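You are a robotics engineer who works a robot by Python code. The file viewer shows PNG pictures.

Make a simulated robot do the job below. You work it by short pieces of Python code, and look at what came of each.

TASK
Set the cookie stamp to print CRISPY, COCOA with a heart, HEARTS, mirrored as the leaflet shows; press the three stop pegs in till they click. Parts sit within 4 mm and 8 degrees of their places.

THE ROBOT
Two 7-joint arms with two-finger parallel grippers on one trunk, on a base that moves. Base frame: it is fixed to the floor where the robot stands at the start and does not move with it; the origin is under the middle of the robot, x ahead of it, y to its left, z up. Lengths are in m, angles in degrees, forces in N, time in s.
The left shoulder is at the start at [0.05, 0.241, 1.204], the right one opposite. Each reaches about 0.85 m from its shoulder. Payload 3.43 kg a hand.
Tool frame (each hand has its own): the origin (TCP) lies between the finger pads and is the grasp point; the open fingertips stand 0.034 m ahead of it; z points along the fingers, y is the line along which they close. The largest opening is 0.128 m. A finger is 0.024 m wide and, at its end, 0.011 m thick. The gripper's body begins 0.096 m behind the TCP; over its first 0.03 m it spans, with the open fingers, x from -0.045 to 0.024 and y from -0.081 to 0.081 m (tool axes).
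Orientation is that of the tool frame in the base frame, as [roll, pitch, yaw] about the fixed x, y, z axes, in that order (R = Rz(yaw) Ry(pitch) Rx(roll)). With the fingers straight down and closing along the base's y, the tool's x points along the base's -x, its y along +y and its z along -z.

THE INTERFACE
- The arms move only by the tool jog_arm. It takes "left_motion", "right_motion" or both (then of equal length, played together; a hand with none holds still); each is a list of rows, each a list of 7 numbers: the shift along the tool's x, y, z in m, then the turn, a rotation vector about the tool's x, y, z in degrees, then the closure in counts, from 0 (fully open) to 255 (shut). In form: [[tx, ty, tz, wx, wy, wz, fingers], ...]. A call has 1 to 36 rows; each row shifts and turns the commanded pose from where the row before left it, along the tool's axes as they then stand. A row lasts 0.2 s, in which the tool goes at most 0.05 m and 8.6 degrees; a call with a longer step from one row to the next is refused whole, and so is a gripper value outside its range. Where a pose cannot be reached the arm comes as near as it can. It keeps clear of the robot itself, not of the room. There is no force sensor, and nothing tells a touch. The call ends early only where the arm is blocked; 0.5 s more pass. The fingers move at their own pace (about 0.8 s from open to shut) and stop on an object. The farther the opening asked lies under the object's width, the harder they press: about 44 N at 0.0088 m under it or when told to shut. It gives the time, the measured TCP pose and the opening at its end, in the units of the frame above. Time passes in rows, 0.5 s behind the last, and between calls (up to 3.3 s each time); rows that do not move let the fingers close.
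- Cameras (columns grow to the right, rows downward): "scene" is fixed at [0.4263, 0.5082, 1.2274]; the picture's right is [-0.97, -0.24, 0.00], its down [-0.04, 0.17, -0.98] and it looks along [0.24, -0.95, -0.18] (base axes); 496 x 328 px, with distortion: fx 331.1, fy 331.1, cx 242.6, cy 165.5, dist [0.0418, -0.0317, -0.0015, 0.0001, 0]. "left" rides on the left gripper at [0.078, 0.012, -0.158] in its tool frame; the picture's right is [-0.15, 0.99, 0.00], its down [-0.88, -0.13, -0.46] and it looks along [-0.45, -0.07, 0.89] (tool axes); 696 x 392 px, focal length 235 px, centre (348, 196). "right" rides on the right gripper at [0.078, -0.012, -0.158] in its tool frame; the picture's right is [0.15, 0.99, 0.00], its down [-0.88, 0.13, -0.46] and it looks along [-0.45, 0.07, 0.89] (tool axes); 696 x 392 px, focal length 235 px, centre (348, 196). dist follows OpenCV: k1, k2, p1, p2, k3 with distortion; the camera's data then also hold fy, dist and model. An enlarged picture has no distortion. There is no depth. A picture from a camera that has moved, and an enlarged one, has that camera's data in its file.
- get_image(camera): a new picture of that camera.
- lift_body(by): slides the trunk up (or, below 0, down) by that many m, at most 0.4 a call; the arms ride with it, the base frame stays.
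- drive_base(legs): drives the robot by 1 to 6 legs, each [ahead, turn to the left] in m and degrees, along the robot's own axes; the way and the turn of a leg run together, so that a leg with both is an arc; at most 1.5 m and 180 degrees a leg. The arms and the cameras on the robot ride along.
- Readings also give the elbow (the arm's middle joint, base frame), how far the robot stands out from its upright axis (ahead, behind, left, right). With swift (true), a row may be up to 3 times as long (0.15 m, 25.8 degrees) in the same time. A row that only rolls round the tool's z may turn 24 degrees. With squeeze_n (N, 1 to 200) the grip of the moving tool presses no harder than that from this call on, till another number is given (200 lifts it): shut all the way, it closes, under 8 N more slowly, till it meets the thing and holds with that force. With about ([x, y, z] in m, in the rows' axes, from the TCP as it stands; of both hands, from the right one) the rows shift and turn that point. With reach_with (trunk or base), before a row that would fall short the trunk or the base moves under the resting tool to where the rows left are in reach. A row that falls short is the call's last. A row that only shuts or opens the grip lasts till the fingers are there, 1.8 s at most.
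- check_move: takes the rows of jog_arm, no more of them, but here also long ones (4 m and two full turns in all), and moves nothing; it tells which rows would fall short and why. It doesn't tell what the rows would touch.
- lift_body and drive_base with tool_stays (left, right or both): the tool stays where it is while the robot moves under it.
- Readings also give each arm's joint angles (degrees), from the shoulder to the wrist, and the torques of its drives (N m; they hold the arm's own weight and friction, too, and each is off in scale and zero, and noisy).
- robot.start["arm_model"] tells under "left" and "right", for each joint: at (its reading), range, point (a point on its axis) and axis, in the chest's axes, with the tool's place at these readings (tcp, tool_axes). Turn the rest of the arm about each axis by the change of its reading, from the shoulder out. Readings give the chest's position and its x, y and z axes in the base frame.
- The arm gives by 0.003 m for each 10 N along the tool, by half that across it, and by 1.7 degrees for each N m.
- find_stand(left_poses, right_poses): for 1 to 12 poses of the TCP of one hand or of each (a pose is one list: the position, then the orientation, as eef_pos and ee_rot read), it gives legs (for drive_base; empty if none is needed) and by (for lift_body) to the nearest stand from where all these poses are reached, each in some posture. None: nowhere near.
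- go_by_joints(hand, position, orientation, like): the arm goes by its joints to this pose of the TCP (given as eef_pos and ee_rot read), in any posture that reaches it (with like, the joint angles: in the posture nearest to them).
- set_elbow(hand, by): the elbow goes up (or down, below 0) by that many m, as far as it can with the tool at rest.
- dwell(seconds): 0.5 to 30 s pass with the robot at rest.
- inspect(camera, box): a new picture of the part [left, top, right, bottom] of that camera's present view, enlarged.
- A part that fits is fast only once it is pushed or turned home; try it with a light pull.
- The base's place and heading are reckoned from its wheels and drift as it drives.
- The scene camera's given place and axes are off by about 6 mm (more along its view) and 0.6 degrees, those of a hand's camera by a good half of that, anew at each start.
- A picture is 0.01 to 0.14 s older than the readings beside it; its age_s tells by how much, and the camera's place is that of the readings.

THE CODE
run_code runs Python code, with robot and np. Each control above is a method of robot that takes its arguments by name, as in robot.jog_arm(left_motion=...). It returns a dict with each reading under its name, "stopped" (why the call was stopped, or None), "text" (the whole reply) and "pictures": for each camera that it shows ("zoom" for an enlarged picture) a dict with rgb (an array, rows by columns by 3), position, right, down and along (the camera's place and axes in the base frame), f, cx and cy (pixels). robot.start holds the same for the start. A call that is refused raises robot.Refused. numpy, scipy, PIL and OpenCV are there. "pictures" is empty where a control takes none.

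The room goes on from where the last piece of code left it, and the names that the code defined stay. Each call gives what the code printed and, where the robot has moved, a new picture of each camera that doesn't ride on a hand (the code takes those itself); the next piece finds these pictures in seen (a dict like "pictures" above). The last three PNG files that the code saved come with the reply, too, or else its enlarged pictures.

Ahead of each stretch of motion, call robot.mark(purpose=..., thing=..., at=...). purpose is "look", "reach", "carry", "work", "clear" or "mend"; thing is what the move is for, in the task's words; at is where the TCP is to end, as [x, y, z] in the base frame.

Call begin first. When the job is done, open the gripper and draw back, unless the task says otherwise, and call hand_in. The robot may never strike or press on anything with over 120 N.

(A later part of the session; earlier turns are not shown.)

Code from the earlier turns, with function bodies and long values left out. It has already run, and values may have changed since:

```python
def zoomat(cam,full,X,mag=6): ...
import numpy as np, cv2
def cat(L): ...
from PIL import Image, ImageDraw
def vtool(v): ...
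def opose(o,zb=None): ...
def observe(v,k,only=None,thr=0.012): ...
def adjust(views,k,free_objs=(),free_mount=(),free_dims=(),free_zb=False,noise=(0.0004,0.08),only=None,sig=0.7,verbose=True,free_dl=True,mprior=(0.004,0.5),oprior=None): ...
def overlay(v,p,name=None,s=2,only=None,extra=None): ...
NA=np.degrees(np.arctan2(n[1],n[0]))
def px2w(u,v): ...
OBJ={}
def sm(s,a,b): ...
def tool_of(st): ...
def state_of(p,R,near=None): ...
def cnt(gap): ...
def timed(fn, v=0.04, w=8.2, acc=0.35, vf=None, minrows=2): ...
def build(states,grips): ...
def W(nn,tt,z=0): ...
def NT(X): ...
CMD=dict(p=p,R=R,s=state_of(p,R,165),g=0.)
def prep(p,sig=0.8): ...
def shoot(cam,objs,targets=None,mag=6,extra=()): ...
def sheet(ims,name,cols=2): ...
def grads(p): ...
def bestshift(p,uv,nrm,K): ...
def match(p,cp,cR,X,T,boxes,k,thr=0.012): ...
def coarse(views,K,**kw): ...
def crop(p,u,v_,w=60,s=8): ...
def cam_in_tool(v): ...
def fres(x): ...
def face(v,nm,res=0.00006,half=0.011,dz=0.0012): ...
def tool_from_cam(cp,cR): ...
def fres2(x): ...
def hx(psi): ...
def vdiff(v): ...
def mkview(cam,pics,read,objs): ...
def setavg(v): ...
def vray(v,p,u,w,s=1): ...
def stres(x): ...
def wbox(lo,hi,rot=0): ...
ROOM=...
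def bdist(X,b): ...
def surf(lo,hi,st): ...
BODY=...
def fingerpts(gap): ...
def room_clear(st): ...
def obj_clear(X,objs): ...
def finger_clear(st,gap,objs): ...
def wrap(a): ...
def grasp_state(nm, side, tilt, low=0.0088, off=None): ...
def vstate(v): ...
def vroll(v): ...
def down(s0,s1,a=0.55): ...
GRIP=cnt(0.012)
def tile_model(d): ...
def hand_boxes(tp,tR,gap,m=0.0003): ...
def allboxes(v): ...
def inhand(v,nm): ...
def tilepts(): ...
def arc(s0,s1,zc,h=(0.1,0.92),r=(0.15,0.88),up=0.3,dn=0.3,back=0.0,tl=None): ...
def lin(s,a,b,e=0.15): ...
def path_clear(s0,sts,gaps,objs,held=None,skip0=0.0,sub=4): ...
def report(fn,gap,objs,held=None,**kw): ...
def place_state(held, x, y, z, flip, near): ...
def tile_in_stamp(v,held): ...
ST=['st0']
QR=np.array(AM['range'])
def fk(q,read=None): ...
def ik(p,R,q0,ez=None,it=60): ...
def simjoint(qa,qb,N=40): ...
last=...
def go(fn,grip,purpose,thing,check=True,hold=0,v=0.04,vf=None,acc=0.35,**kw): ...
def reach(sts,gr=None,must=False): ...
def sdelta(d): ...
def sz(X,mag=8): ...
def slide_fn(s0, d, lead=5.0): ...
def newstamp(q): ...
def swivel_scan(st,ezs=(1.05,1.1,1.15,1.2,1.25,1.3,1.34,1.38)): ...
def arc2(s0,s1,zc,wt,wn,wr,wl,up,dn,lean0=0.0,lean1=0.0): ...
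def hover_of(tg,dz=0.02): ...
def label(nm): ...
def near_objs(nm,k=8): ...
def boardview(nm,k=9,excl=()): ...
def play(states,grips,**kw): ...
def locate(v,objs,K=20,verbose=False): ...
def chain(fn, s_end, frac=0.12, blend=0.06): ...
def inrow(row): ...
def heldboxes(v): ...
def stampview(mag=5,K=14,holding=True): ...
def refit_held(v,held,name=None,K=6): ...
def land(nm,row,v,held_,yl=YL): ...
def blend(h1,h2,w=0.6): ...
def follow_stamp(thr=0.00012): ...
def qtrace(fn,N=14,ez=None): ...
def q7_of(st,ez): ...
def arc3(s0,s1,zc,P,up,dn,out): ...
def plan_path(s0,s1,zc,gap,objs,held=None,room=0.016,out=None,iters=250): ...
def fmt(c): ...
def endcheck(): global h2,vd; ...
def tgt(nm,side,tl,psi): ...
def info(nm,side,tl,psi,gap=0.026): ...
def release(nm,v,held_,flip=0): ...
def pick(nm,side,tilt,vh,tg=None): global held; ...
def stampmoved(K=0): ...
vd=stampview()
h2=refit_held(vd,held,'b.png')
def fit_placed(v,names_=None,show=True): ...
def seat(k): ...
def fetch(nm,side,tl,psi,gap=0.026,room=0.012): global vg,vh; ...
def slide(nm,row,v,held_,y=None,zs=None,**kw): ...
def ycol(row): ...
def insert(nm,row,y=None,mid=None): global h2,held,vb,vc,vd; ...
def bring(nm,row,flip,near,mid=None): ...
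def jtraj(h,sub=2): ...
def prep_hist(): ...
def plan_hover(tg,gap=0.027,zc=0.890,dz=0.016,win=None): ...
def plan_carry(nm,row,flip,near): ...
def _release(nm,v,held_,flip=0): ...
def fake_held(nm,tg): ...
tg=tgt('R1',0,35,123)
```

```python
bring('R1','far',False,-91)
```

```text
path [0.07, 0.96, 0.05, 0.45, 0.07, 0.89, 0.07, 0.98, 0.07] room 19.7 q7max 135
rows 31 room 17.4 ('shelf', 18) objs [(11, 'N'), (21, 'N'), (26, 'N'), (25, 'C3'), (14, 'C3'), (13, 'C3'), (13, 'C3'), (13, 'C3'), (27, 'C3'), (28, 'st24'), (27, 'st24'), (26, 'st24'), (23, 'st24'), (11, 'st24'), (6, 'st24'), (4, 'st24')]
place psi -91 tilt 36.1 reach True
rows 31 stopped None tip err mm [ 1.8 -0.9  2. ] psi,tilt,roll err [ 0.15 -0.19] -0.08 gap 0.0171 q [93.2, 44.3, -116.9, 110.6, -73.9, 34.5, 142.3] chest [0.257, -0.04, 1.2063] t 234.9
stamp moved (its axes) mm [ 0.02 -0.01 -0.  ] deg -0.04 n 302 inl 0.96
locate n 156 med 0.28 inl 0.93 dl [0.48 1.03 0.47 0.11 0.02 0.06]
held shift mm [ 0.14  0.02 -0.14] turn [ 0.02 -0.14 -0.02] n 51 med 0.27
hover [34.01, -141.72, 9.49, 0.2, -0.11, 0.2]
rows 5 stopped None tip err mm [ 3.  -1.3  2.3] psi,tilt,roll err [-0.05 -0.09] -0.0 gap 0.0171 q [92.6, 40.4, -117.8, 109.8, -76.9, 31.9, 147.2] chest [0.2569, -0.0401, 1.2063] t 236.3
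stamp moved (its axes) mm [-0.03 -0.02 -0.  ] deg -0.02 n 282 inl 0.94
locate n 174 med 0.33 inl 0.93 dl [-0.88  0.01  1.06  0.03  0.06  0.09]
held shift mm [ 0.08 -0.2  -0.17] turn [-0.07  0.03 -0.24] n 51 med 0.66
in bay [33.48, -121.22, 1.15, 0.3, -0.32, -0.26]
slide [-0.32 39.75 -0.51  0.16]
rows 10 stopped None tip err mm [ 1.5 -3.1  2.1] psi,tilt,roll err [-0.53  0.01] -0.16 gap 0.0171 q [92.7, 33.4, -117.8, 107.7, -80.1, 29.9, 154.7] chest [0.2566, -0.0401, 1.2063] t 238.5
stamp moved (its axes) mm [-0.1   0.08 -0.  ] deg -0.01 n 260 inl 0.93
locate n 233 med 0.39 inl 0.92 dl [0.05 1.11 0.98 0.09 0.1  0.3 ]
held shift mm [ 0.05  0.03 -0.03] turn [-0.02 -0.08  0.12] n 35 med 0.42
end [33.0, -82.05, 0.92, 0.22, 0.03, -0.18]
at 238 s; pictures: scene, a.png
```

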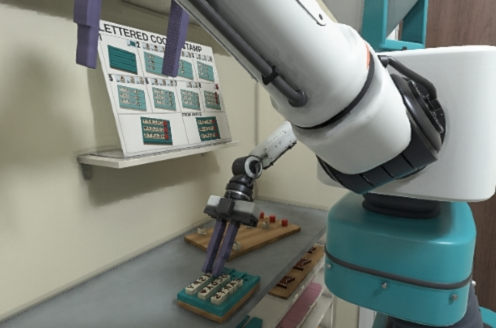

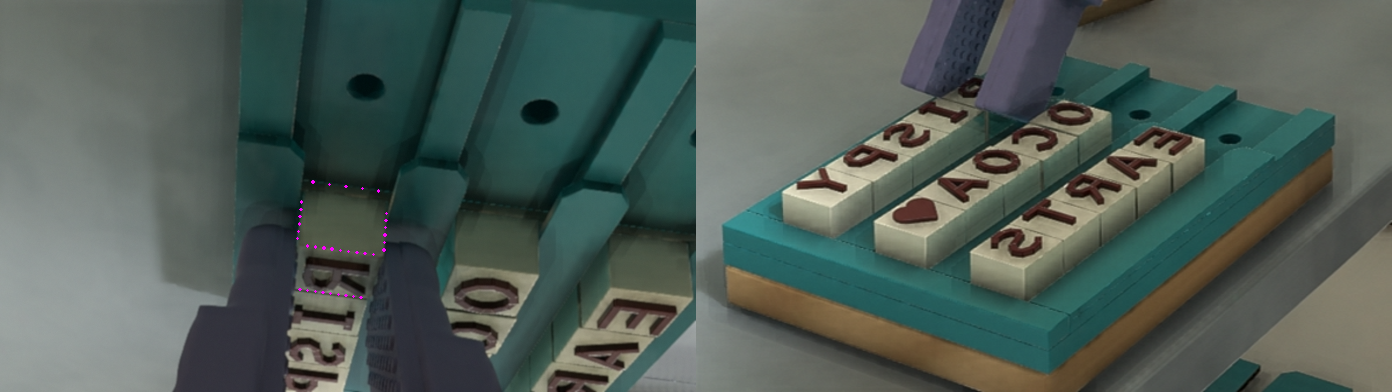

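```python
release('R1',vd,h2); follow_stamp()
for tl in (15,17,20): info('C2',180,tl,-74)
for tl in (0,10,20,25): info('C3',0,tl,61)
print('H')
for tl in (40,45,50,55,60,65): info('H',0,tl,-116)
for tl in (-40,-45,-50,-55,-60,-65): info('H',180,tl,64)
for tl in (32,34,36): info('H',270,tl,154)
```

```text
rows 3 stopped None tip err mm [ 1.8 -1.4  1.5] psi,tilt,roll err [0.18 0.11] -0.0 gap 0.0229 q [92.3, 33.4, -117.5, 107.5, -79.6, 30.2, 153.6] chest [0.2569, -0.0401, 1.2063] t 239.9
stamp moved (its axes) mm [-1.76  0.21 -0.  ] deg -0.5 n 248 inl 0.96
C2 180 15 psi -74 room [9, 11, 8] fingers 15.1 L q7 88
C2 180 17 psi -74 room [16, 18, 13] fingers 15.2 L q7 86
C2 180 20 psi -74 room [28, 28, 22] fingers 15.3 L q7 83
C3 0 0 psi 61 room [42, 31, 31] fingers 70.5 N q7 -7
C3 0 10 psi 61 room [25, 20, 22] fingers 70.7 N q7 -7
C3 0 20 psi 61 room [5, 2, 6] fingers 70.9 N q7 -8
C3 0 25 psi 61 room [-2, -8, -4] fingers 70.7 N q7 -9
H
H 0 40 psi -116 room [7, -6, -20] fingers 19.9 N q7 120
H 0 45 psi -116 room [28, 19, 2] fingers 18.1 N q7 113
H 0 50 psi -116 room [33, 45, 25] fingers 16.2 N q7 105
H 0 55 psi -116 room [37, 51, 37] fingers 14.3 N q7 96
H 0 60 psi -116 room [40, 57, 40] fingers 12.5 N q7 86
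H 0 65 psi -116 room [43, 64, 43] fingers 11.0 N q7 76
H 180 -40 psi 64 room [6, -12, -20] fingers 19.9 N q7 -60
H 180 -45 psi 64 room [12, -6, -5] fingers 18.1 N q7 -67
H 180 -50 psi 64 room [20, -5, -5] fingers 16.2 N q7 -75
H 180 -55 psi 64 room [30, 1, -1] fingers 14.3 N q7 -84
H 180 -60 psi 64 room [40, 22, 11] fingers 12.5 N q7 -94
H 180 -65 psi 64 room [43, 44, 25] fingers 11.0 N q7 -104
H 270 32 psi 154 room [21, 22, 11] fingers 28.1 N q7 -99
H 270 34 psi 154 room [30, 30, 19] fingers 26.9 N q7 -97
H 270 36 psi 154 room [39, 38, 27] fingers 25.7 N q7 -95
at 240 s; pictures: scene, 1021_zoom.png
```

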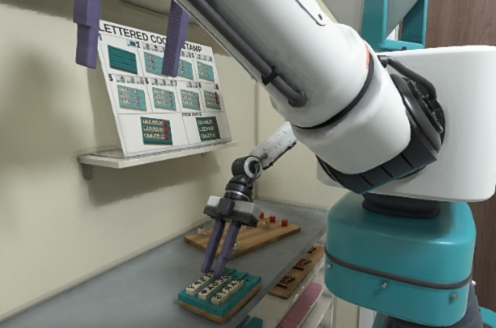

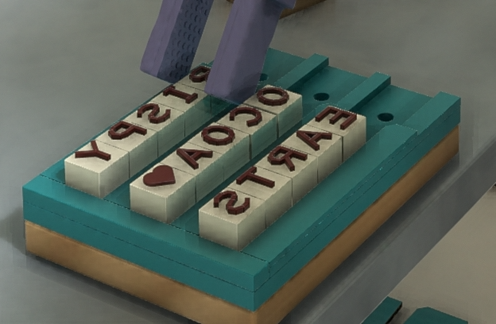

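```python
print(ST, np.round(NT(OBJ[ST[0]]['q'][:3]),4), OBJ[ST[0]]['q'][3]); print(QR)
def qsol(st,ez=1.15):
    q=np.array([80,30,-90,85,-90,80,-(st[3]-NA-50)]); q,e=ik(*tool_of(st),q,1.2); q,e=ik(*tool_of(st),q,ez); return np.round(q),round(float(e),4)
for tl in (47,50,55):
    tg=tgt('H',0,tl,-116); hh=fake_held('H',tg); c_,R=opose(OBJ['H']); print(tl,'tip',round((tg[:3]-c_)@hx(tg[3])*1000,2),round((tg[2]-c_[2])*1000,2),qsol(tg))
    for flip,near in ((False,-91),(True,90)):
        for y in (-0.14,-0.099):
            ps=place_state(hh,-0.033,y,0,flip,NA+near); print('  ',flip,fmt(ps), round(room_clear(ps)[0]*1000), swivel_scan(ps),qsol(ps))
print(last['right_elbow'],last['right_joint angles'])
```

```text
['st26'] [0.6333 0.1305 0.8436] -17.676107567708236
[[ -66.  170.]
 [ -23.  147.]
 [-147.  147.]
 [   2.  144.]
 [-164.  164.]
 [-115.  115.]
 [-172.  172.]]
47 tip -8.36 17.08 (array([  76.,   48., -100.,   67.,  -41.,   42.,  105.]), 0.0)
   False [0.57, -0.17, 0.86, -107.68, 47.0] 173 141 142 141 135 95 (6) (-4) (-7) (array([  74.,   57., -105.,  122.,  -85.,   29.,  141.]), 0.0)
   False [0.59, -0.13, 0.86, -107.68, 47.0] 173 150 153 155 156 122 (-8) (-5) (-6) (array([  77.,   49., -108.,  122.,  -94.,   26.,  155.]), 0.0)
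   True [0.57, -0.19, 0.86, 72.32, 47.0] 173 (-5) (2) (4) 3 (-3) (-13) (-11) (-10) (array([  80.,  -16., -111.,   74.,  -91.,  117.,    4.]), 0.0)
   True [0.58, -0.15, 0.86, 72.32, 47.0] 173 (-11) (-2) (-0) (-2) (-13) (-27) (-27) (-27) (array([  80.,  -25., -113.,   62.,  -90.,  116.,   -0.]), 0.0)
50 tip -8.62 17.49 (array([  76.,   49., -102.,   66.,  -33.,   41.,   98.]), 0.0)
   False [0.57, -0.17, 0.86, -107.68, 50.0] 177 136 135 132 119 52 (2) (-5) (-8) (array([  74.,   58., -107.,  121.,  -78.,   25.,  132.]), 0.0)
   False [0.59, -0.13, 0.86, -107.68, 50.0] 177 145 147 148 142 15 (-7) (-4) (-6) (array([  77.,   50., -110.,  121.,  -88.,   22.,  148.]), 0.0)
   True [0.57, -0.19, 0.86, 72.32, 50.0] 176 (-6) (1) (3) (1) (-7) (-21) (-20) (-19) (array([  80.,  -19., -114.,   71.,  -90.,  117.,    3.]), 0.0)
   True [0.58, -0.15, 0.86, 72.32, 50.0] 176 (-13) (-4) (-2) (-5) (-18) (-16) (-15) (-14) (array([  80.,  -28., -116.,   58.,  -88.,  117.,   -2.]), 0.0)
55 tip -8.88 18.13 (array([  77.,   49., -107.,   65.,  -18.,   40.,   86.]), 0.0)
   False [0.57, -0.17, 0.86, -107.68, 55.0] 184 126 123 113 80 (21) (-3) (-7) (-10) (array([  73.,   59., -110.,  119.,  -60.,   21.,  113.]), 0.0)
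   False [0.59, -0.13, 0.86, -107.68, 55.0] 183 136 135 127 76 (2) (-7) (-5) (-7) (array([  77.,   51., -114.,  119.,  -70.,   16.,  127.]), 0.0)
   True [0.57, -0.19, 0.86, 72.32, 55.0] 183 (-9) (-1) (1) (-3) (-17) (-16) (-15) (-15) (array([  80.,  -24., -119.,   64.,  -87.,  118.,    1.]), 0.0)
   True [0.58, -0.15, 0.86, 72.32, 55.0] 183 (-18) (-7) (-6) (-12) (-23) (-21) (-19) (-18) (array([  80.,  -34., -124.,   50.,  -83.,  118.,   -6.]), 0.0)
[0.4483, -0.5116, 1.2079] [92.3, 33.4, -117.5, 107.5, -79.6, 30.2, 153.6]
at 240 s; pictures: none, as the robot has not moved
```

```python
fetch('C2',180,19,-74)
print(last['right_finger_gap'])
```

```text
path [0.13, 0.94, 0.12, 0.97, 0.5, 0.97, 0.13, 0.97, 0.03] room 18.0 q7max 151
rows 15 room 16.8 ('shelf', 11) objs [(0, 'R1p'), (0, 'R1p'), (4, 'R1p'), (22, 'R1p'), (21, 'C2'), (12, 'C2'), (9, 'C2')]
reach True
rows 15 stopped None tip err mm [ 2.6 -2.5  0.8] psi,tilt,roll err [-0.01 -0.2 ] -0.09 gap 0.0259 q [94.5, 52.3, -114.3, 69.4, -60.0, 73.0, 83.0] chest [0.2572, -0.0391, 1.2017] t 243.4
stamp moved (its axes) mm [-0.01 -0.06 -0.  ] deg -0.01 n 296 inl 0.93
locate n 388 med 0.36 inl 0.82 dl [-0.34  0.43 -0.24  0.05 -0.06 -0.05]
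hover err [2.71, -2.9, 0.15, -0.1, -0.14]
clear of others 15.3 L room 23.8
rows 6 stopped None tip err mm [ 2.6 -2.2  1.1] psi,tilt,roll err [-0.14  0.06] 0.09 gap 0.0173 q [92.6, 51.9, -114.2, 69.4, -59.9, 71.2, 82.7] chest [0.2573, -0.0391, 1.2017] t 245.3
locate n 289 med 0.38 inl 0.78 dl [ 0.06  0.12 -0.36  0.09 -0.09 -0.08]
actual-target [-0.09 -0.55 -0.02 -0.1   0.32] -0.03
held [ 9.92 -0.12 43.43] moved [ 0.03 -0.24  0.   -0.08] n 45 med 0.18
0.0173
at 245 s; pictures: scene, b.png
```

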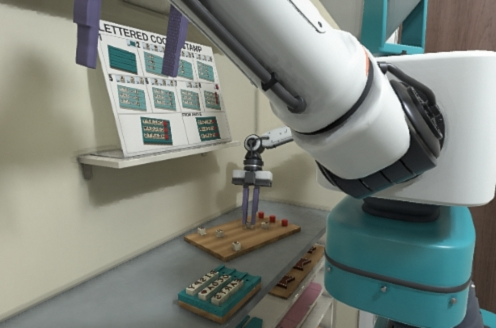

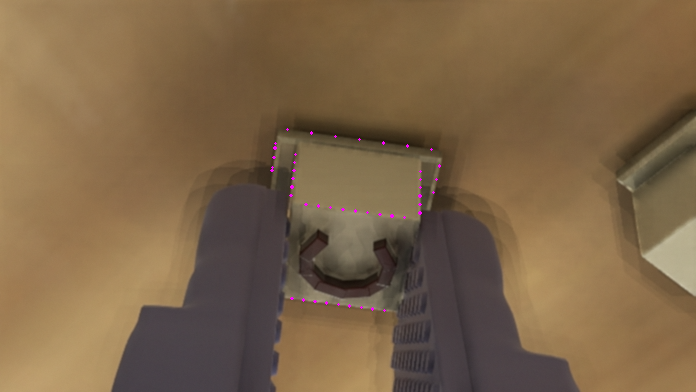

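```python
def bring_last(nm,row,near,y=-98.9):
    fn,vf=plan_carry(nm,row,False,NA+near); go(fn,GRIP,'carry',label(nm),vf=vf); insert(nm,row,y=y)
bring_last('C2','mid',90)
```

```text
path [0.1, 0.98, 0.08, 0.55, 0.17, 0.98, 0.07, 0.98, 0.0] room 18.1 q7max 85
rows 25 room 16.4 ('shelf', 4) objs [(19, 'L'), (19, 'L'), (20, 'L'), (24, 'L'), (25, 'st26'), (21, 'st26'), (11, 'st26'), (6, 'st26'), (4, 'st26')]
place psi 89 tilt 19.3 reach True
rows 25 stopped None tip err mm [ 0.9 -1.6 -0.2] psi,tilt,roll err [0.19 0.08] -0.0 gap 0.0173 q [95.1, 4.3, -110.9, 96.8, -86.5, 88.4, 1.8] chest [0.2561, -0.0398, 1.2035] t 250.7
stamp moved (its axes) mm [-0.02 -0.05 -0.  ] deg -0.0 n 297 inl 0.9
locate n 205 med 0.29 inl 0.88 dl [ 1.22  0.39  0.95 -0.03 -0.08  0.2 ]
held shift mm [ 0.27 -0.01 -0.04] turn [ 0.09  0.14 -0.08] n 47 med 0.29
hover [0.76, -140.02, 8.51, 0.25, -0.14, 0.46]
rows 5 stopped None tip err mm [ 3.  -1.1  2. ] psi,tilt,roll err [-0.11 -0.02] -0.0 gap 0.0173 q [93.7, 0.7, -110.7, 92.8, -86.3, 88.5, 2.2] chest [0.2561, -0.0398, 1.2035] t 252.1
stamp moved (its axes) mm [-0.02 -0.05 -0.  ] deg -0.0 n 271 inl 0.86
locate n 207 med 0.37 inl 0.81 dl [0.04 0.84 0.16 0.04 0.14 0.08]
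held shift mm [-0.05 -0.04  0.03] turn [ 0.07  0.01 -0.25] n 47 med 0.34
in bay [0.35, -119.96, 1.54, 0.03, -0.31, -0.19]
slide [-0.29 21.04 -0.95  0.15]
rows 7 stopped None tip err mm [ 1.8 -2.   2.2] psi,tilt,roll err [-0.26  0.08] -0.0 gap 0.0173 q [93.0, -2.9, -110.1, 88.8, -85.7, 89.2, 1.9] chest [0.2559, -0.0397, 1.2035] t 253.6
stamp moved (its axes) mm [-0.05 -0.01 -0.  ] deg 0.01 n 216 inl 0.87
locate n 202 med 0.31 inl 0.88 dl [ 0.25  1.4   0.3   0.05 -0.21  0.24]
held shift mm [-0.09  0.06 -0.01] turn [-0.03  0.05 -0.15] n 29 med 0.24
end [0.06, -100.14, 0.99, 0.33, -0.33, -0.13]
at 254 s; pictures: scene, a.png
```

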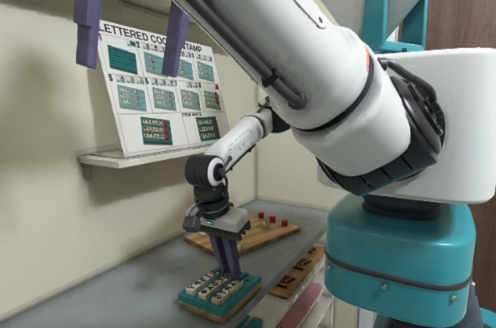

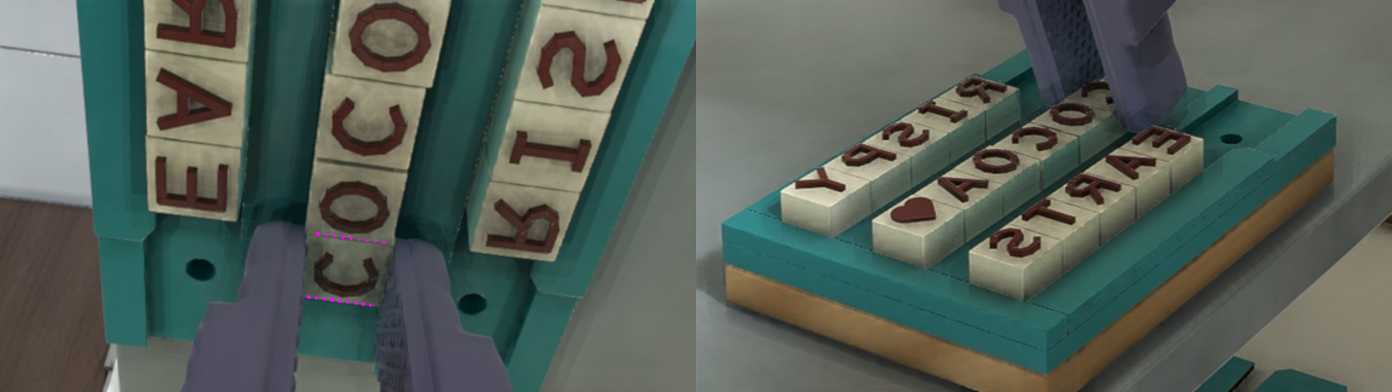

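```python
s0=CMD['s'].copy(); s1=s0+sdelta([0,0.9,-0.2])
robot.mark(purpose='work',thing='press C home in its channel',at=tool_of(s1)[0].tolist()); play([s1],[GRIP])
endcheck(); r=fit_placed(vd)
p=zoomat('right',vd['full'],OBJ['_h']['q'][:3]+np.array([0.006,0.02,0.015]),5)
Image.fromarray(np.asarray(p['rgb'])).resize((1392,784),Image.LANCZOS).save('a.png')
```

```text
rows 1 stopped None tip err mm [ 0.9 -1.7  1.7] psi,tilt,roll err [-0.26  0.08] -0.0 gap 0.0173 q [92.9, -3.1, -110.1, 88.4, -85.7, 89.3, 1.8] chest [0.2559, -0.0398, 1.2035] t 254.0
stamp moved (its axes) mm [-0.04 -0.01 -0.  ] deg 0.01 n 212 inl 0.88
locate n 200 med 0.32 inl 0.89 dl [ 0.78  0.6   1.56  0.06 -0.21  0.21]
held shift mm [-0.15  0.1   0.05] turn [-0.03  0.02 -0.15] n 31 med 0.19
end [0.32, -98.92, 0.93, 0.31, -0.35, -0.16]
{'S2p': (-32.7, -9.31, -0.1), 'HTp': (0.23, -9.1, -0.3), 'Yp': (33.37, -9.42, 0.2), 'A2p': (0.13, -27.45, 0.1), 'Tp': (-32.65, -27.27, 0.2), 'Pp': (33.31, -27.5, 0.4), 'R2p': (-32.64, -45.33, 0.2), 'O1p': (0.39, -45.46, -0.0), 'S1p': (33.26, -45.62, 0.4), 'A1p': (-32.64, -63.41, 0.2), 'C1p': (-0.73, -63.46, -0.1), 'Ip': (33.5, -63.7, 0.2), 'O2p': (-0.56, -81.46, -0.5), 'Ep': (-32.86, -81.67, 0.5), 'R1p': (33.54, -81.63, 0.8)} inl 0.86
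at 254 s; pictures: scene, a.png
```

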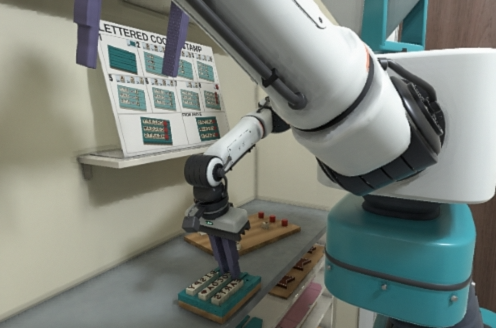

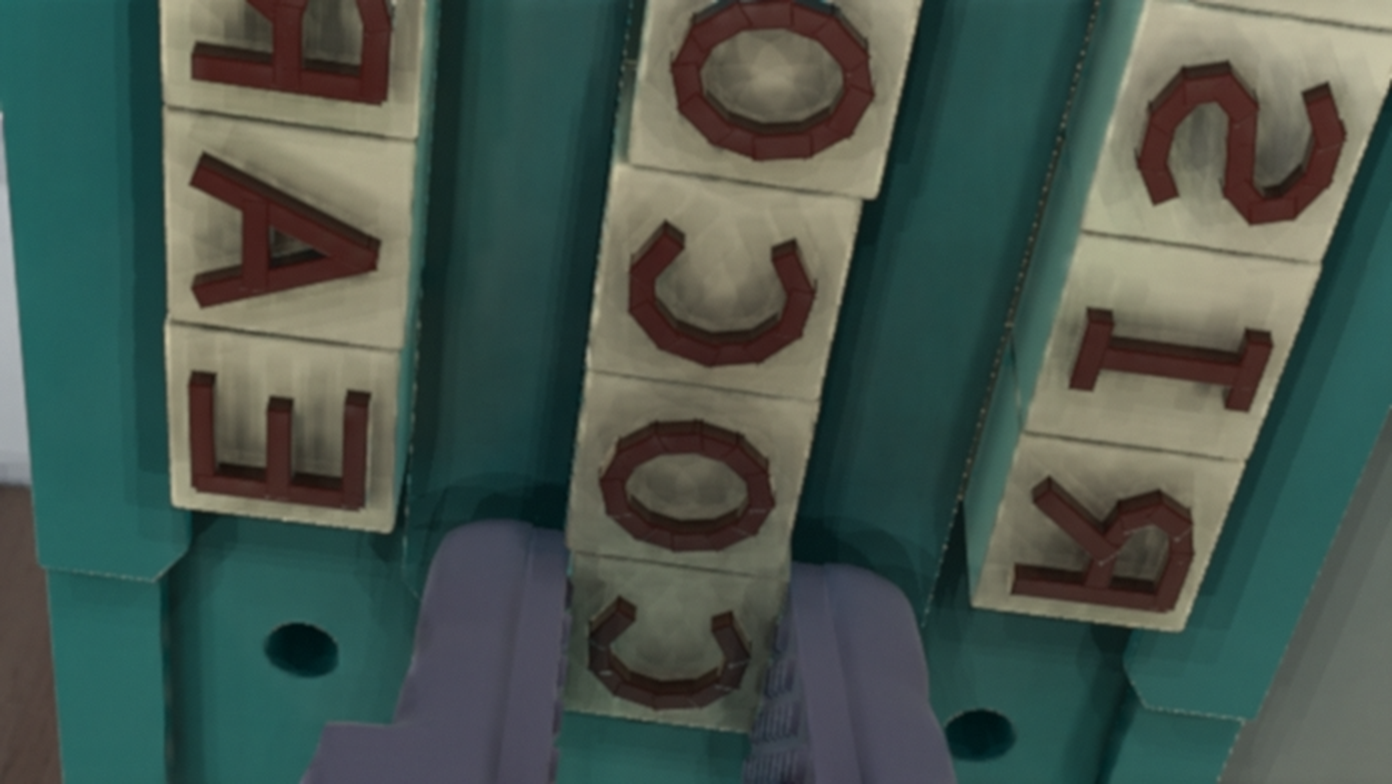

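```python
release('C2',vd,h2); follow_stamp()
for tl in (0,5,10,12):
    info('C3',0,tl,61); tg=tgt('C3',0,tl,61); hh=fake_held('C3',tg); c_,R=opose(OBJ['C3']); print(tl,'tip',round((tg[:3]-c_)@hx(tg[3])*1000,2),round((tg[2]-c_[2])*1000,2))
    for y in (-0.14,-0.099):
        ps=place_state(hh,0.033,y,0,False,NA-91); print('  ',fmt(ps), round(room_clear(ps)[0]*1000), swivel_scan(ps))
```

```text
rows 3 stopped None tip err mm [ 1.6 -1.3  0.7] psi,tilt,roll err [-0.26  0.08] -0.0 gap 0.0221 q [92.8, -3.2, -110.2, 88.4, -85.8, 89.2, 1.9] chest [0.2561, -0.0397, 1.2034] t 255.2
stamp moved (its axes) mm [-0.04 -0.01 -0.  ] deg 0.02 n 205 inl 0.88
C3 0 0 psi 61 room [42, 31, 31] fingers 70.5 N q7 -7
0 tip 4.5 8.3
   [0.63, -0.2, 0.85, -107.68, 0.0] 105 165 169 172 173 173 170 164 (133)
   [0.64, -0.17, 0.85, -107.68, 0.0] 105 166 171 174 175 174 171 162 (124)
C3 0 5 psi 61 room [36, 21, 22] fingers 70.6 N q7 -7
5 tip 4.45 9.35
   [0.63, -0.2, 0.85, -107.68, 5.0] 104 163 168 170 171 171 168 162 (134)
   [0.64, -0.16, 0.85, -107.68, 5.0] 104 166 170 173 174 173 170 162 (112)
C3 0 10 psi 61 room [25, 20, 22] fingers 70.7 N q7 -7
10 tip 4.32 10.38
   [0.63, -0.2, 0.85, -107.68, 10.0] 103 162 166 168 169 169 166 159 (126)
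   [0.64, -0.16, 0.85, -107.68, 10.0] 103 165 169 171 172 172 168 159 (112)
C3 0 12 psi 61 room [21, 22, 23] fingers 70.8 N q7 -7
12 tip 4.24 10.79
   [0.63, -0.2, 0.85, -107.68, 12.0] 103 161 165 167 168 168 165 157 (120)
   [0.64, -0.16, 0.85, -107.68, 12.0] 103 164 168 170 171 171 167 158 (109)
at 255 s; pictures: scene, 1097_zoom.png
```

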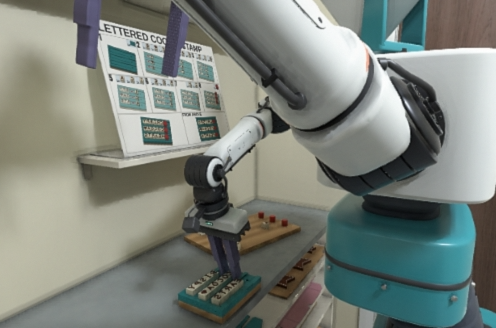

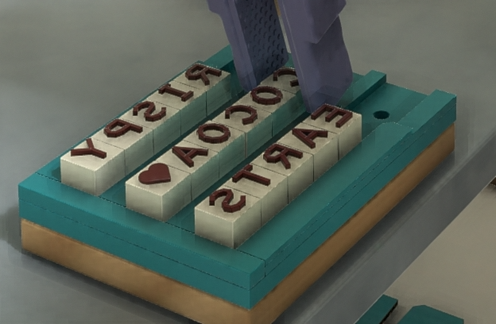

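```python
def simchain(sts,n=6):
    out=[]; a=CMD['s'].copy()
    for b in sts:
        m=max(1,int(np.ceil(max(abs(b[3]-a[3])/25,abs(b[4]-a[4])/15,np.linalg.norm(b[:3]-a[:3])/0.05))))
        out+=[a+(b-a)*(i+1)/m for i in range(m)]; a=b
    return out
U=np.array([0,0,0.04,0,0])
for side,tl,psi,near in ((0,12,61,-91),(0,8,61,-91),(180,10,-119,90),(180,20,-119,90),(180,30,-119,90)):
    info('C3',side,tl,psi); tg=tgt('C3',side,tl,psi); hh=fake_held('C3',tg); print('   pick',swivel_scan(tg))
    P=[place_state(hh,0.033,y,z,False,NA+near) for y,z in ((-0.16,0.03),(-0.12,0),(-0.098,0))]
    sts=simchain([CMD['s']+U,tg+U,tg,tg+U]+P); print('  ',len(sts),robot.check_move(right_motion=build(sts,[CMD['g']]*len(sts)))['text'][:400])
```

```text
C3 0 12 psi 61 room [21, 22, 23] fingers 70.8 N q7 -7
   pick (-9) -3 -0 0 -1 -6 (-20) (-39)
   17 every row is in reach
C3 0 8 psi 61 room [29, 19, 21] fingers 70.7 N q7 -7
   pick -8 -3 -0 1 -0 -5 (-16) (-36)
   17 every row is in reach
C3 180 10 psi -119 room [68, 58, 58] fingers 70.7 N q7 171
   pick 171 175 178 179 179 176 (168) (99)
   24 every row is in reach
C3 180 20 psi -119 room [89, 67, 66] fingers 70.8 N q7 168
   pick 168 171 174 176 176 173 (160) (56)
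   24 every row is in reach
C3 180 30 psi -119 room [105, 83, 79] fingers 70.8 N q7 162
   pick 162 166 168 170 170 (163) (83) (26)
   24 every row is in reach
at 255 s; pictures: scene
```

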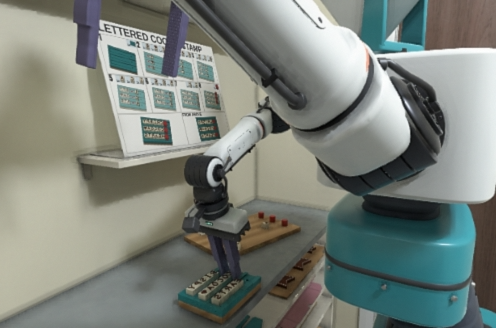

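```python
fetch('C3',0,12,61)
print(last['right_finger_gap'],last['right_elbow'])
```

```text
path [0.13, 0.97, 0.13, 0.97, 0.13, 0.97, 0.13, 0.97, 0.0] room 19.8 q7max 3
rows 10 room 19.7 ('shelf', 9) objs [(0, 'C2p'), (0, 'C2p'), (6, 'C2p'), (23, 'C2p'), (24, 'C3'), (14, 'C3'), (10, 'C3')]
reach True
rows 10 stopped None tip err mm [ 1.5 -2.2  1.3] psi,tilt,roll err [ 0.04 -0.2 ] 0.1 gap 0.0262 q [94.7, 25.9, -110.8, 89.0, -85.2, 83.3, 0.2] chest [0.2561, -0.0398, 1.2033] t 257.7
stamp moved (its axes) mm [-0.   -0.06 -0.  ] deg -0.01 n 270 inl 0.9
locate n 212 med 0.3 inl 0.89 dl [-0.01 -0.19  0.48 -0.01 -0.01  0.01]
hover err [3.06, -1.41, 1.34, 0.07, -0.14]
clear of others 70.7 N room 20.7
rows 6 stopped None tip err mm [ 1.3 -3.4 -0.1] psi,tilt,roll err [ 0.1  -0.24] 0.1 gap 0.0172 q [93.0, 26.0, -111.6, 88.9, -86.7, 81.8, 0.5] chest [0.2561, -0.0397, 1.2033] t 259.7
locate n 147 med 0.29 inl 0.83 dl [ 0.23  0.19  1.09  0.06 -0.05  0.04]
actual-target [-0.1  -0.32 -0.44  0.08 -0.11] 0.08
held [-2.09 -0.12 45.02] moved [-0.23 -0.31  0.    0.09] n 23 med 0.44
0.0172 [0.4775, -0.4818, 1.2134]
at 260 s; pictures: scene, b.png
```

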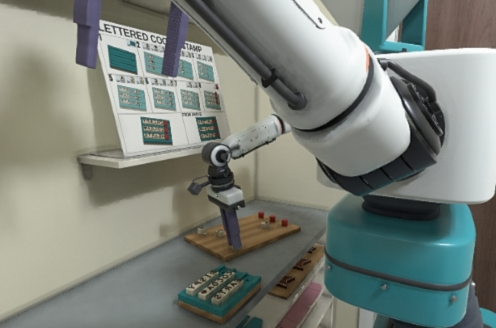

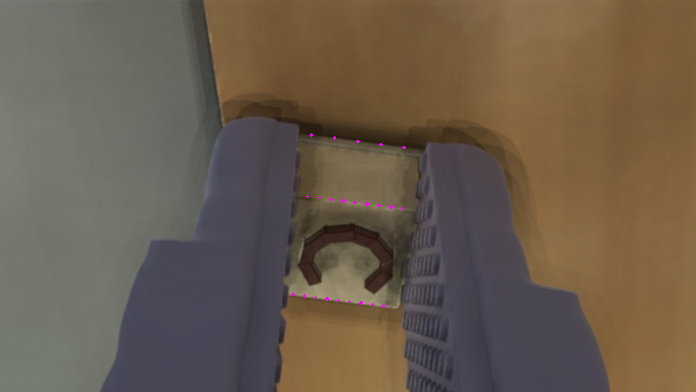

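```python
bring_last('C3','far',-91,y=-98.8)
```

```text
path [0.07, 0.98, 0.06, 0.6, 0.07, 0.98, 0.07, 0.98, 0.0] room 18.2 q7max 162
rows 23 room 16.9 ('shelf', 6) objs [(26, 'st26'), (23, 'st26'), (21, 'st26'), (19, 'st26'), (11, 'st26'), (6, 'st26'), (4, 'st26')]
place psi -91 tilt 11.9 reach True
rows 23 stopped None tip err mm [ 2.1 -2.1  2. ] psi,tilt,roll err [-0.01  0.01] 0.0 gap 0.0172 q [99.7, 29.0, -115.7, 109.0, -85.8, 55.9, 167.6] chest [0.2561, -0.0397, 1.2033] t 264.6
stamp moved (its axes) mm [-0.02 -0.04 -0.  ] deg -0.0 n 272 inl 0.91
locate n 100 med 0.32 inl 0.95 dl [-0.68  1.31  1.05  0.03  0.05  0.22]
held shift mm [ 0.04 -0.   -0.03] turn [-0.03 -0.03 -0.05] n 22 med 0.25
hover [33.05, -141.46, 10.56, -0.03, 0.01, 0.21]
rows 5 stopped None tip err mm [ 0.6 -2.9  2.1] psi,tilt,roll err [-0.23  0.01] 0.1 gap 0.0172 q [97.9, 25.2, -115.4, 106.6, -86.8, 55.1, 170.0] chest [0.2556, -0.0398, 1.2034] t 265.9
stamp moved (its axes) mm [-0.02 -0.04 -0.  ] deg 0.0 n 250 inl 0.86
locate n 141 med 0.31 inl 0.89 dl [0.55 1.38 1.04 0.08 0.09 0.2 ]
held shift mm [ 0.04 -0.   -0.04] turn [ 0.    0.   -0.01] n 21 med 0.34
in bay [33.67, -121.85, 0.43, -0.12, 0.02, -0.22]
slide [-0.53 23.03  0.18  0.16]
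rows 8 stopped None tip err mm [ 1.6 -2.7  1.1] psi,tilt,roll err [0.11 0.01] 0.1 gap 0.0172 q [97.3, 21.4, -114.4, 104.4, -86.6, 55.5, 171.4] chest [0.2559, -0.0397, 1.2032] t 267.6
stamp moved (its axes) mm [-0.02  0.01 -0.  ] deg 0.05 n 230 inl 0.9
locate n 183 med 0.34 inl 0.89 dl [-0.13  1.31  1.18  0.19  0.06  0.14]
held shift mm [ 0.1   0.   -0.01] turn [ 0.02  0.02 -0.07] n 23 med 0.16
end [32.97, -99.01, 0.33, -0.07, 0.16, 0.21]
at 268 s; pictures: scene, a.png
```

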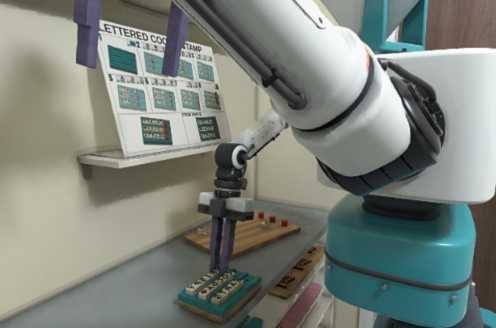

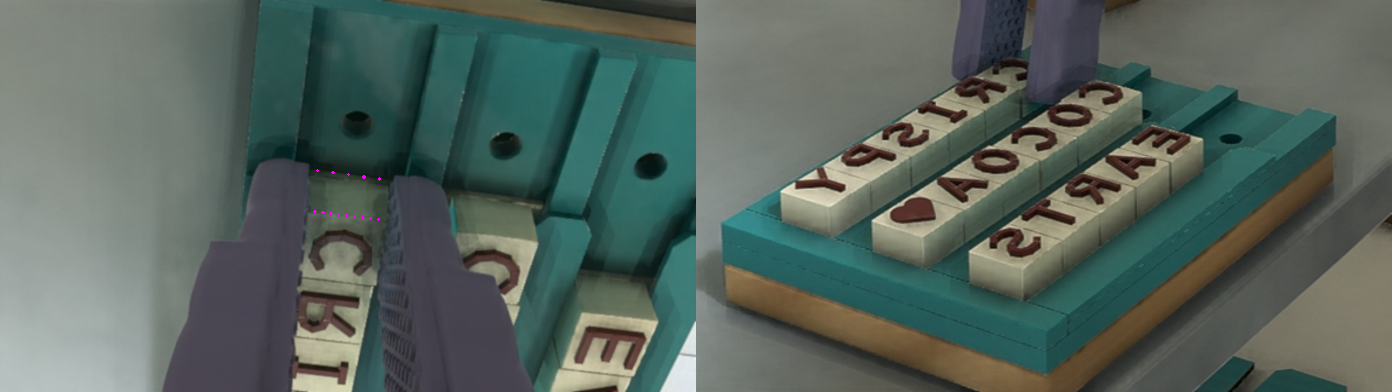

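```python
release('C3',vd,h2); follow_stamp()
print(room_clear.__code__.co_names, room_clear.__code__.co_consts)
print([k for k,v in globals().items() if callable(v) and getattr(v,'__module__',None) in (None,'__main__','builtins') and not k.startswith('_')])
for tl in (48,50,52):
    info('H',0,tl,-116); tg=tgt('H',0,tl,-116); print(room_clear(tg)); fn,gf,vf,rc,prof=plan_hover(tg,0.026)
```

```text
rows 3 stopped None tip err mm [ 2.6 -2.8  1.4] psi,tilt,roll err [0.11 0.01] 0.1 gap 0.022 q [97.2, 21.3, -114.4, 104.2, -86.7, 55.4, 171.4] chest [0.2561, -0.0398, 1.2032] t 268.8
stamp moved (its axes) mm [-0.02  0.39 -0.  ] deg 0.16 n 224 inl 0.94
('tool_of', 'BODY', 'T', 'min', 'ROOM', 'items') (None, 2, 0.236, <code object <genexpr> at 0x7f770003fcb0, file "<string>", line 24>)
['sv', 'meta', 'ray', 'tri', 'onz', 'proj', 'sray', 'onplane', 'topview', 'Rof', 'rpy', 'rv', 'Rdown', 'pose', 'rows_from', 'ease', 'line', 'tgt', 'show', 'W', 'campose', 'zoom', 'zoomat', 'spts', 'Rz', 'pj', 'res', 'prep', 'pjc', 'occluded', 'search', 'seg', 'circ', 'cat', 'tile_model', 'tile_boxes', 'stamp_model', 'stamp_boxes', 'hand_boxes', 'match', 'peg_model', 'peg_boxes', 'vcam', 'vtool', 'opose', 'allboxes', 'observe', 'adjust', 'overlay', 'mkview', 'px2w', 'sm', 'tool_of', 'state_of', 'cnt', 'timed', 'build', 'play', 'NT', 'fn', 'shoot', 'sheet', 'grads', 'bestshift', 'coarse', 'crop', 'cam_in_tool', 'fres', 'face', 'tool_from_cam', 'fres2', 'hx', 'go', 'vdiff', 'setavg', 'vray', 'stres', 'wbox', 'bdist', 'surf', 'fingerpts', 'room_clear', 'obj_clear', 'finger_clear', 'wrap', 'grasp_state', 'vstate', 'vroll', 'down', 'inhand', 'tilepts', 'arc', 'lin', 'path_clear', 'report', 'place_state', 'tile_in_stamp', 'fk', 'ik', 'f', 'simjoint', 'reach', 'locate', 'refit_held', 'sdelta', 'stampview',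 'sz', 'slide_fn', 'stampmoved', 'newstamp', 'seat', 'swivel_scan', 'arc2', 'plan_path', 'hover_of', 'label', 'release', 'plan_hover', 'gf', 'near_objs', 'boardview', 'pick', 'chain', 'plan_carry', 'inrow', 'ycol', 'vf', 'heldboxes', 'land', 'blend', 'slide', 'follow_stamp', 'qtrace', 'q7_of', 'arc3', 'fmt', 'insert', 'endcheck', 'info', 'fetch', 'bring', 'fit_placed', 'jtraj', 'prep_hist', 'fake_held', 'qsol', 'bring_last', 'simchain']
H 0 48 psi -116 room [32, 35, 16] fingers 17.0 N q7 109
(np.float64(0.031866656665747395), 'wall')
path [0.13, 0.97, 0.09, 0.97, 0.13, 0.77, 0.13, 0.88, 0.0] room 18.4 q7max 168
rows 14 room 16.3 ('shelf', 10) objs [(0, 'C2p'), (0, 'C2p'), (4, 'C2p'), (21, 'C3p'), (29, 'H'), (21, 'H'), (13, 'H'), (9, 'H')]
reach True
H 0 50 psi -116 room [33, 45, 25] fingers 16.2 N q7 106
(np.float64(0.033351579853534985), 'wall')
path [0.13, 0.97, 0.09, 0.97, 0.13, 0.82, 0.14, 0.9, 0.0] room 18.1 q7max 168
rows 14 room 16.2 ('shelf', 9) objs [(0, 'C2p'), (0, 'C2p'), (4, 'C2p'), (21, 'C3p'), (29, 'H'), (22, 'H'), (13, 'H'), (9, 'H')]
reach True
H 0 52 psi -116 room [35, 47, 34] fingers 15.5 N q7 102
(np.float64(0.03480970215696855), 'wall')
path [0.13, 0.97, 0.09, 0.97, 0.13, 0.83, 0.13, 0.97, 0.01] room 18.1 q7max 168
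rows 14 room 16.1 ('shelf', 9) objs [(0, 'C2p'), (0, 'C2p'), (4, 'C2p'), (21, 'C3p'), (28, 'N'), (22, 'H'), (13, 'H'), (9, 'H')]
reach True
at 269 s; pictures: scene, 1145_zoom.png
```

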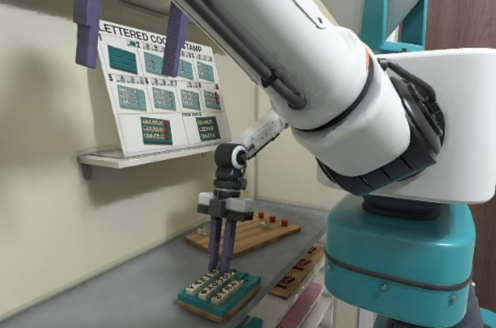

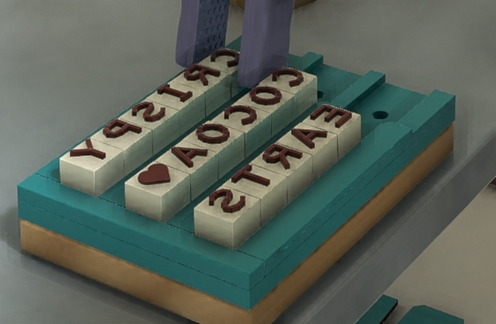

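```python
print(BODY.shape); print({k:np.round(v,3).tolist() if not isinstance(v,(tuple,list)) else [np.round(x,3).tolist() for x in v] for k,v in ROOM.items()})
for z0 in np.arange(0.04,-0.40,-0.03):
    m=(BODY[:,2]<=z0)&(BODY[:,2]>z0-0.03)
    if m.any(): print(round(z0,2),np.round(BODY[m,:2].min(0),3),np.round(BODY[m,:2].max(0),3))
tg=tgt('H',0,50,-116); p,R=tool_of(tg); X=BODY@R.T+p; m=BODY[:,2]<-0.09; i=np.argmin(np.where(m,X[:,2],9)); print('lowest body point',np.round(NT(X[i]),3),BODY[i])
hh=fake_held('H',tg)
for y in (-0.14,-0.099):
    ps=place_state(hh,-0.033,y,0,False,NA-91); p,R=tool_of(ps); X=BODY@R.T+p; print(np.round(NT(X[np.argmin(np.where(m,X[:,2],9))]),3), np.round(np.array([NT(x) for x in X]).min(0),3))
P=[place_state(hh,-0.033,y,z,False,NA-91) for y,z in ((-0.16,0.03),(-0.12,0),(-0.098,0))]
sts=simchain([CMD['s']+U,tg+U,tg,tg+U]+P); print(len(sts),robot.check_move(right_motion=build(sts,[CMD['g']]*len(sts)))['text'][:400]); print(last['stands out'])
```

```text
(630, 3)
{'shelf': [[0.0, 0.0, 0.0], [[0.954, 0.301, 0.0], [-0.301, 0.954, 0.0], [0.0, 0.0, 1.0]], [0.812, -0.303, 1.106], [1.0, 0.178, 1.122]], 'leaflet': [[0.0, 0.0, 0.0], [[0.954, 0.301, 0.0], [-0.301, 0.954, 0.0], [0.0, 0.0, 1.0]], [0.825, -0.275, 1.12], [1.0, 0.15, 1.45]], 'wall': [[0.0, 0.0, 0.0], [[0.955, 0.296, 0.0], [-0.296, 0.955, 0.0], [0.0, 0.0, 1.0]], [0.947, -1.0, 0.5], [1.2, 1.0, 2.0]], 'side': [[0.0, 0.0, 0.0], [[0.958, 0.286, 0.0], [-0.286, 0.958, 0.0], [0.0, 0.0, 1.0]], [0.0, -1.0, 0.5], [1.2, -0.665, 2.0]], 'bracket': [[0.0, 0.0, 0.0], [[0.958, 0.286, 0.0], [-0.286, 0.958, 0.0], [0.0, 0.0, 1.0]], [0.9, -0.3, 1.06], [1.0, 0.17, 1.11]]}
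-0.08 [-0.049 -0.078] [0.026 0.078]
-0.11 [-0.049 -0.078] [0.026 0.078]
-0.14 [-0.038 -0.078] [0.108 0.078]
-0.17 [-0.038 -0.038] [0.108 0.038]
-0.2 [-0.038 -0.038] [0.108 0.038]
lowest body point [ 0.814 -0.375  0.888] [ 0.108 -0.034 -0.15 ]
[ 0.629 -0.211  0.897] [ 0.518 -0.249  0.897]
[ 0.63  -0.17   0.897] [ 0.519 -0.208  0.897]
18 every row is in reach
[0.472, 0.28, 0.535, 0.401]
at 269 s; pictures: scene
```

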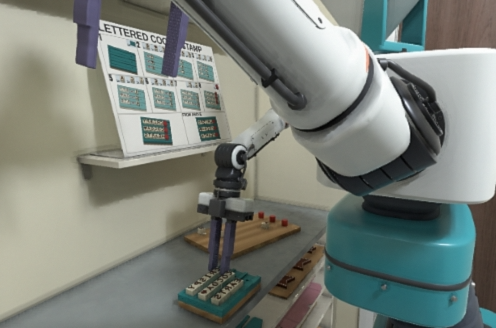

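```python
LOW=0.0080
tg=tgt('H',0,50,-116); fn,gf,vf,rc,prof=plan_hover(tg,0.026)
assert rc[0]>0.012 and min(d for d,k in prof[3:])>0.004
go(fn,gf,'reach',label('H'),vf=vf); follow_stamp()
vh=boardview('H',10); print('hover err',fmt((vstate(vh)-CMD['s'])*[1e3,1e3,1e3,1,1]))
c_,R=opose(OBJ['H']); pz=zoomat('right',vh['full'],c_+[0,0,0.008],4)
sheet([overlay(vh,pz,s=1),Image.fromarray(np.asarray(vh['full']['rgb']))],'a.png')
```

```text
path [0.13, 0.97, 0.09, 0.97, 0.13, 0.82, 0.14, 0.9, 0.0] room 18.2 q7max 168
rows 14 room 16.3 ('shelf', 9) objs [(0, 'C2p'), (0, 'C2p'), (4, 'C2p'), (21, 'C3p'), (29, 'H'), (22, 'H'), (13, 'H'), (9, 'H')]
reach True
rows 14 stopped None tip err mm [ 2.2 -2.3  0.9] psi,tilt,roll err [0.04 0.2 ] -0.0 gap 0.0262 q [70.7, 52.0, -89.5, 68.4, -44.4, 45.6, 104.7] chest [0.2561, -0.0397, 1.2032] t 272.0
stamp moved (its axes) mm [ 0.   -0.03 -0.  ] deg -0.0 n 252 inl 0.92
locate n 146 med 0.42 inl 0.78 dl [ 0.3   0.2   0.16  0.06  0.09 -0.07]
hover err [2.56, -3.22, 0.38, -0.02, 0.16]
at 272 s; pictures: scene, a.png
```

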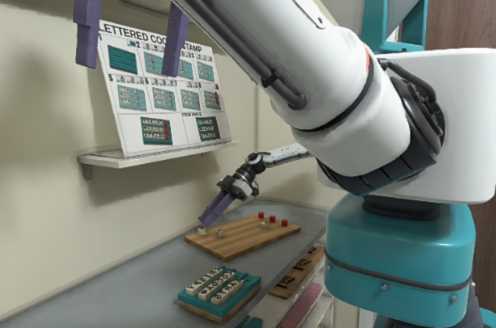

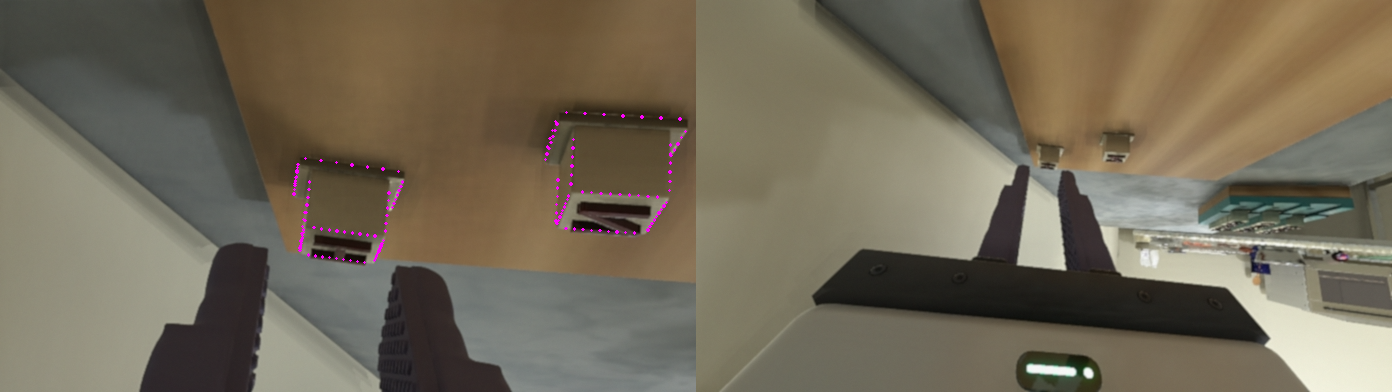

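```python
vg=pick('H',0,50,vh); print(last['right_finger_gap'])
p=sz(opose(OBJ['H'])[0]+[0,0,0.012],6)
```

```text
clear of others 15.9 N room 33.5
rows 7 stopped None tip err mm [ 1.5 -3.   0.9] psi,tilt,roll err [0.02 0.36] -0.0 gap 0.0171 q [69.2, 49.4, -89.6, 66.7, -44.5, 43.9, 104.1] chest [0.2561, -0.0397, 1.2032] t 274.6
locate n 73 med 0.38 inl 0.78 dl [ 0.4   0.18  0.35 -0.02  0.04 -0.09]
actual-target [-0.06  0.25 -0.51 -0.02  0.13] -0.03
held [18.34 -0.09 38.06] moved [-0.17 -0.02  0.   -0.02] n 49 med 0.32
0.0171
at 275 s; pictures: scene, b.png
```

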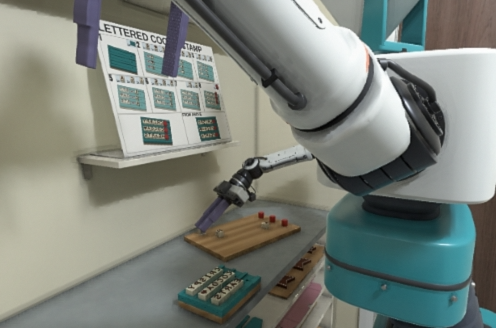

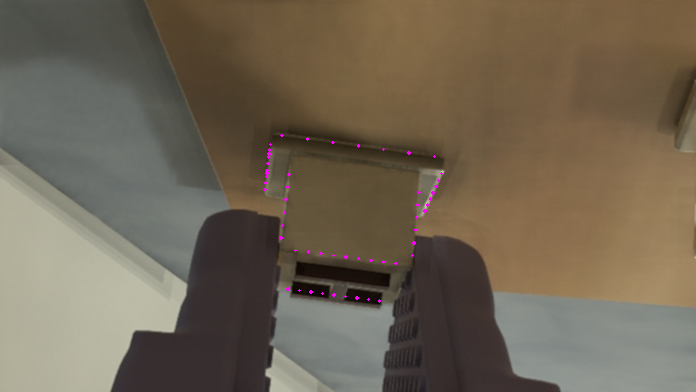

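```python
fn,vf=plan_carry('H','near',False,NA-91); go(fn,GRIP,'carry',label('H'),vf=vf)
endcheck()
```

```text
path [0.13, 0.97, 0.13, 0.97, 0.13, 0.97, 0.13, 0.97, 0.0] room 36.7 q7max 124
rows 13 room 35.4 ('wall', 0) objs [(19, 'N'), (24, 'N'), (12, 'N'), (14, 'N'), (21, 'N'), (21, 'st27'), (11, 'st27'), (6, 'st27'), (4, 'st27')]
place psi -91 tilt 50.1 reach True
rows 13 stopped None tip err mm [ 2.4 -2.3 -0.5] psi,tilt,roll err [-0.18 -0.13] 0.0 gap 0.017 q [76.4, 59.4, -107.9, 122.6, -75.8, 26.1, 132.3] chest [0.2568, -0.0395, 1.2003] t 277.6
stamp moved (its axes) mm [-0.01 -0.04 -0.  ] deg 0.0 n 251 inl 0.92
locate n 154 med 0.23 inl 0.99 dl [-1.49  0.4   1.27  0.06 -0.12  0.07]
held shift mm [-0.35 -0.    0.2 ] turn [-0.01 -0.09  0.15] n 50 med 0.43
end [-32.46, -142.08, 7.85, 0.0, 0.19, -0.21]
at 278 s; pictures: scene, a.png
```

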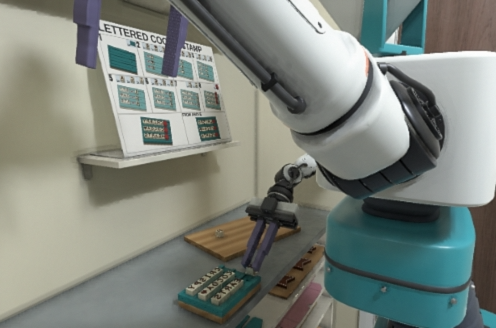

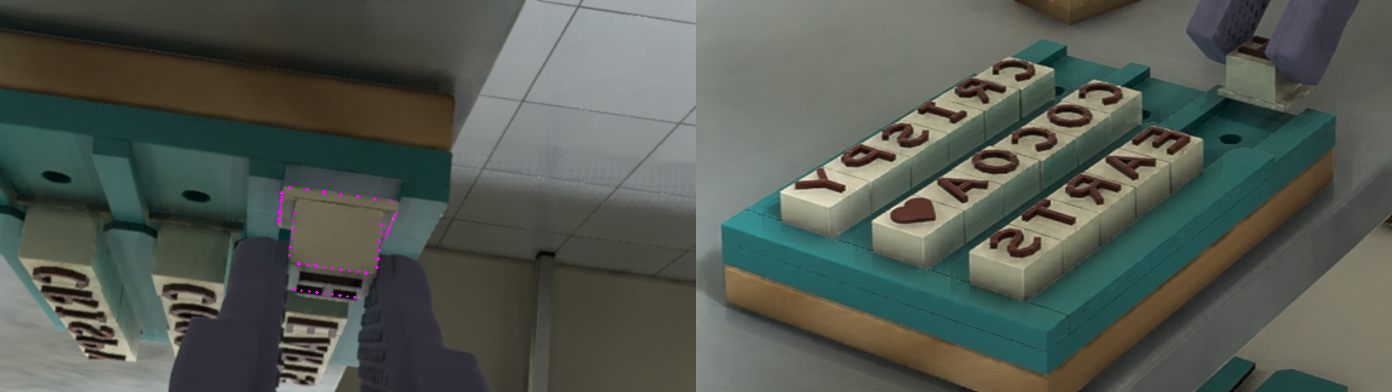

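```python
insert('H','near',y=-98.9)
```

```text
stamp moved (its axes) mm [ 0.01 -0.03 -0.  ] deg -0.0 n 251 inl 0.92
locate n 154 med 0.21 inl 0.99 dl [-1.49  0.4   1.28  0.07 -0.12  0.06]
held shift mm [-0.33  0.    0.19] turn [-0.02 -0.12  0.15] n 49 med 0.47
hover [-32.46, -142.1, 7.84, -0.04, 0.2, -0.22]
rows 5 stopped None tip err mm [ 2.4 -2.3  0.3] psi,tilt,roll err [0.04 0.07] 0.06 gap 0.017 q [76.4, 54.7, -109.1, 121.3, -80.3, 23.9, 137.8] chest [0.2567, -0.0396, 1.2003] t 278.9
stamp moved (its axes) mm [ 0.07  0.04 -0.  ] deg 0.11 n 222 inl 0.89
locate n 159 med 0.27 inl 0.92 dl [-0.75  1.11  0.88  0.06 -0.16  0.07]
held shift mm [ 0.24 -0.3  -0.38] turn [-0.12  0.07  0.01] n 51 med 0.65
in bay [-32.57, -120.83, 0.79, 0.06, 0.24, 0.01]
slide [-0.25 21.76 -0.17 -0.04]
rows 7 stopped None tip err mm [ 1.9 -1.2  2.4] psi,tilt,roll err [ 0.18 -0.13] 0.06 gap 0.017 q [77.6, 50.4, -110.3, 121.1, -86.7, 22.3, 146.7] chest [0.2568, -0.0396, 1.2002] t 280.5
stamp moved (its axes) mm [ 0.05  0.16 -0.  ] deg -0.18 n 188 inl 0.89
locate n 197 med 0.36 inl 0.9 dl [-0.4   0.4   0.47  0.14 -0.15 -0.08]
held shift mm [ 0.11  0.02 -0.17] turn [ 0.   -0.08  0.16] n 37 med 0.7
end [-32.98, -99.49, 1.87, -0.06, 0.31, 0.18]
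at 281 s; pictures: scene, a.png
```

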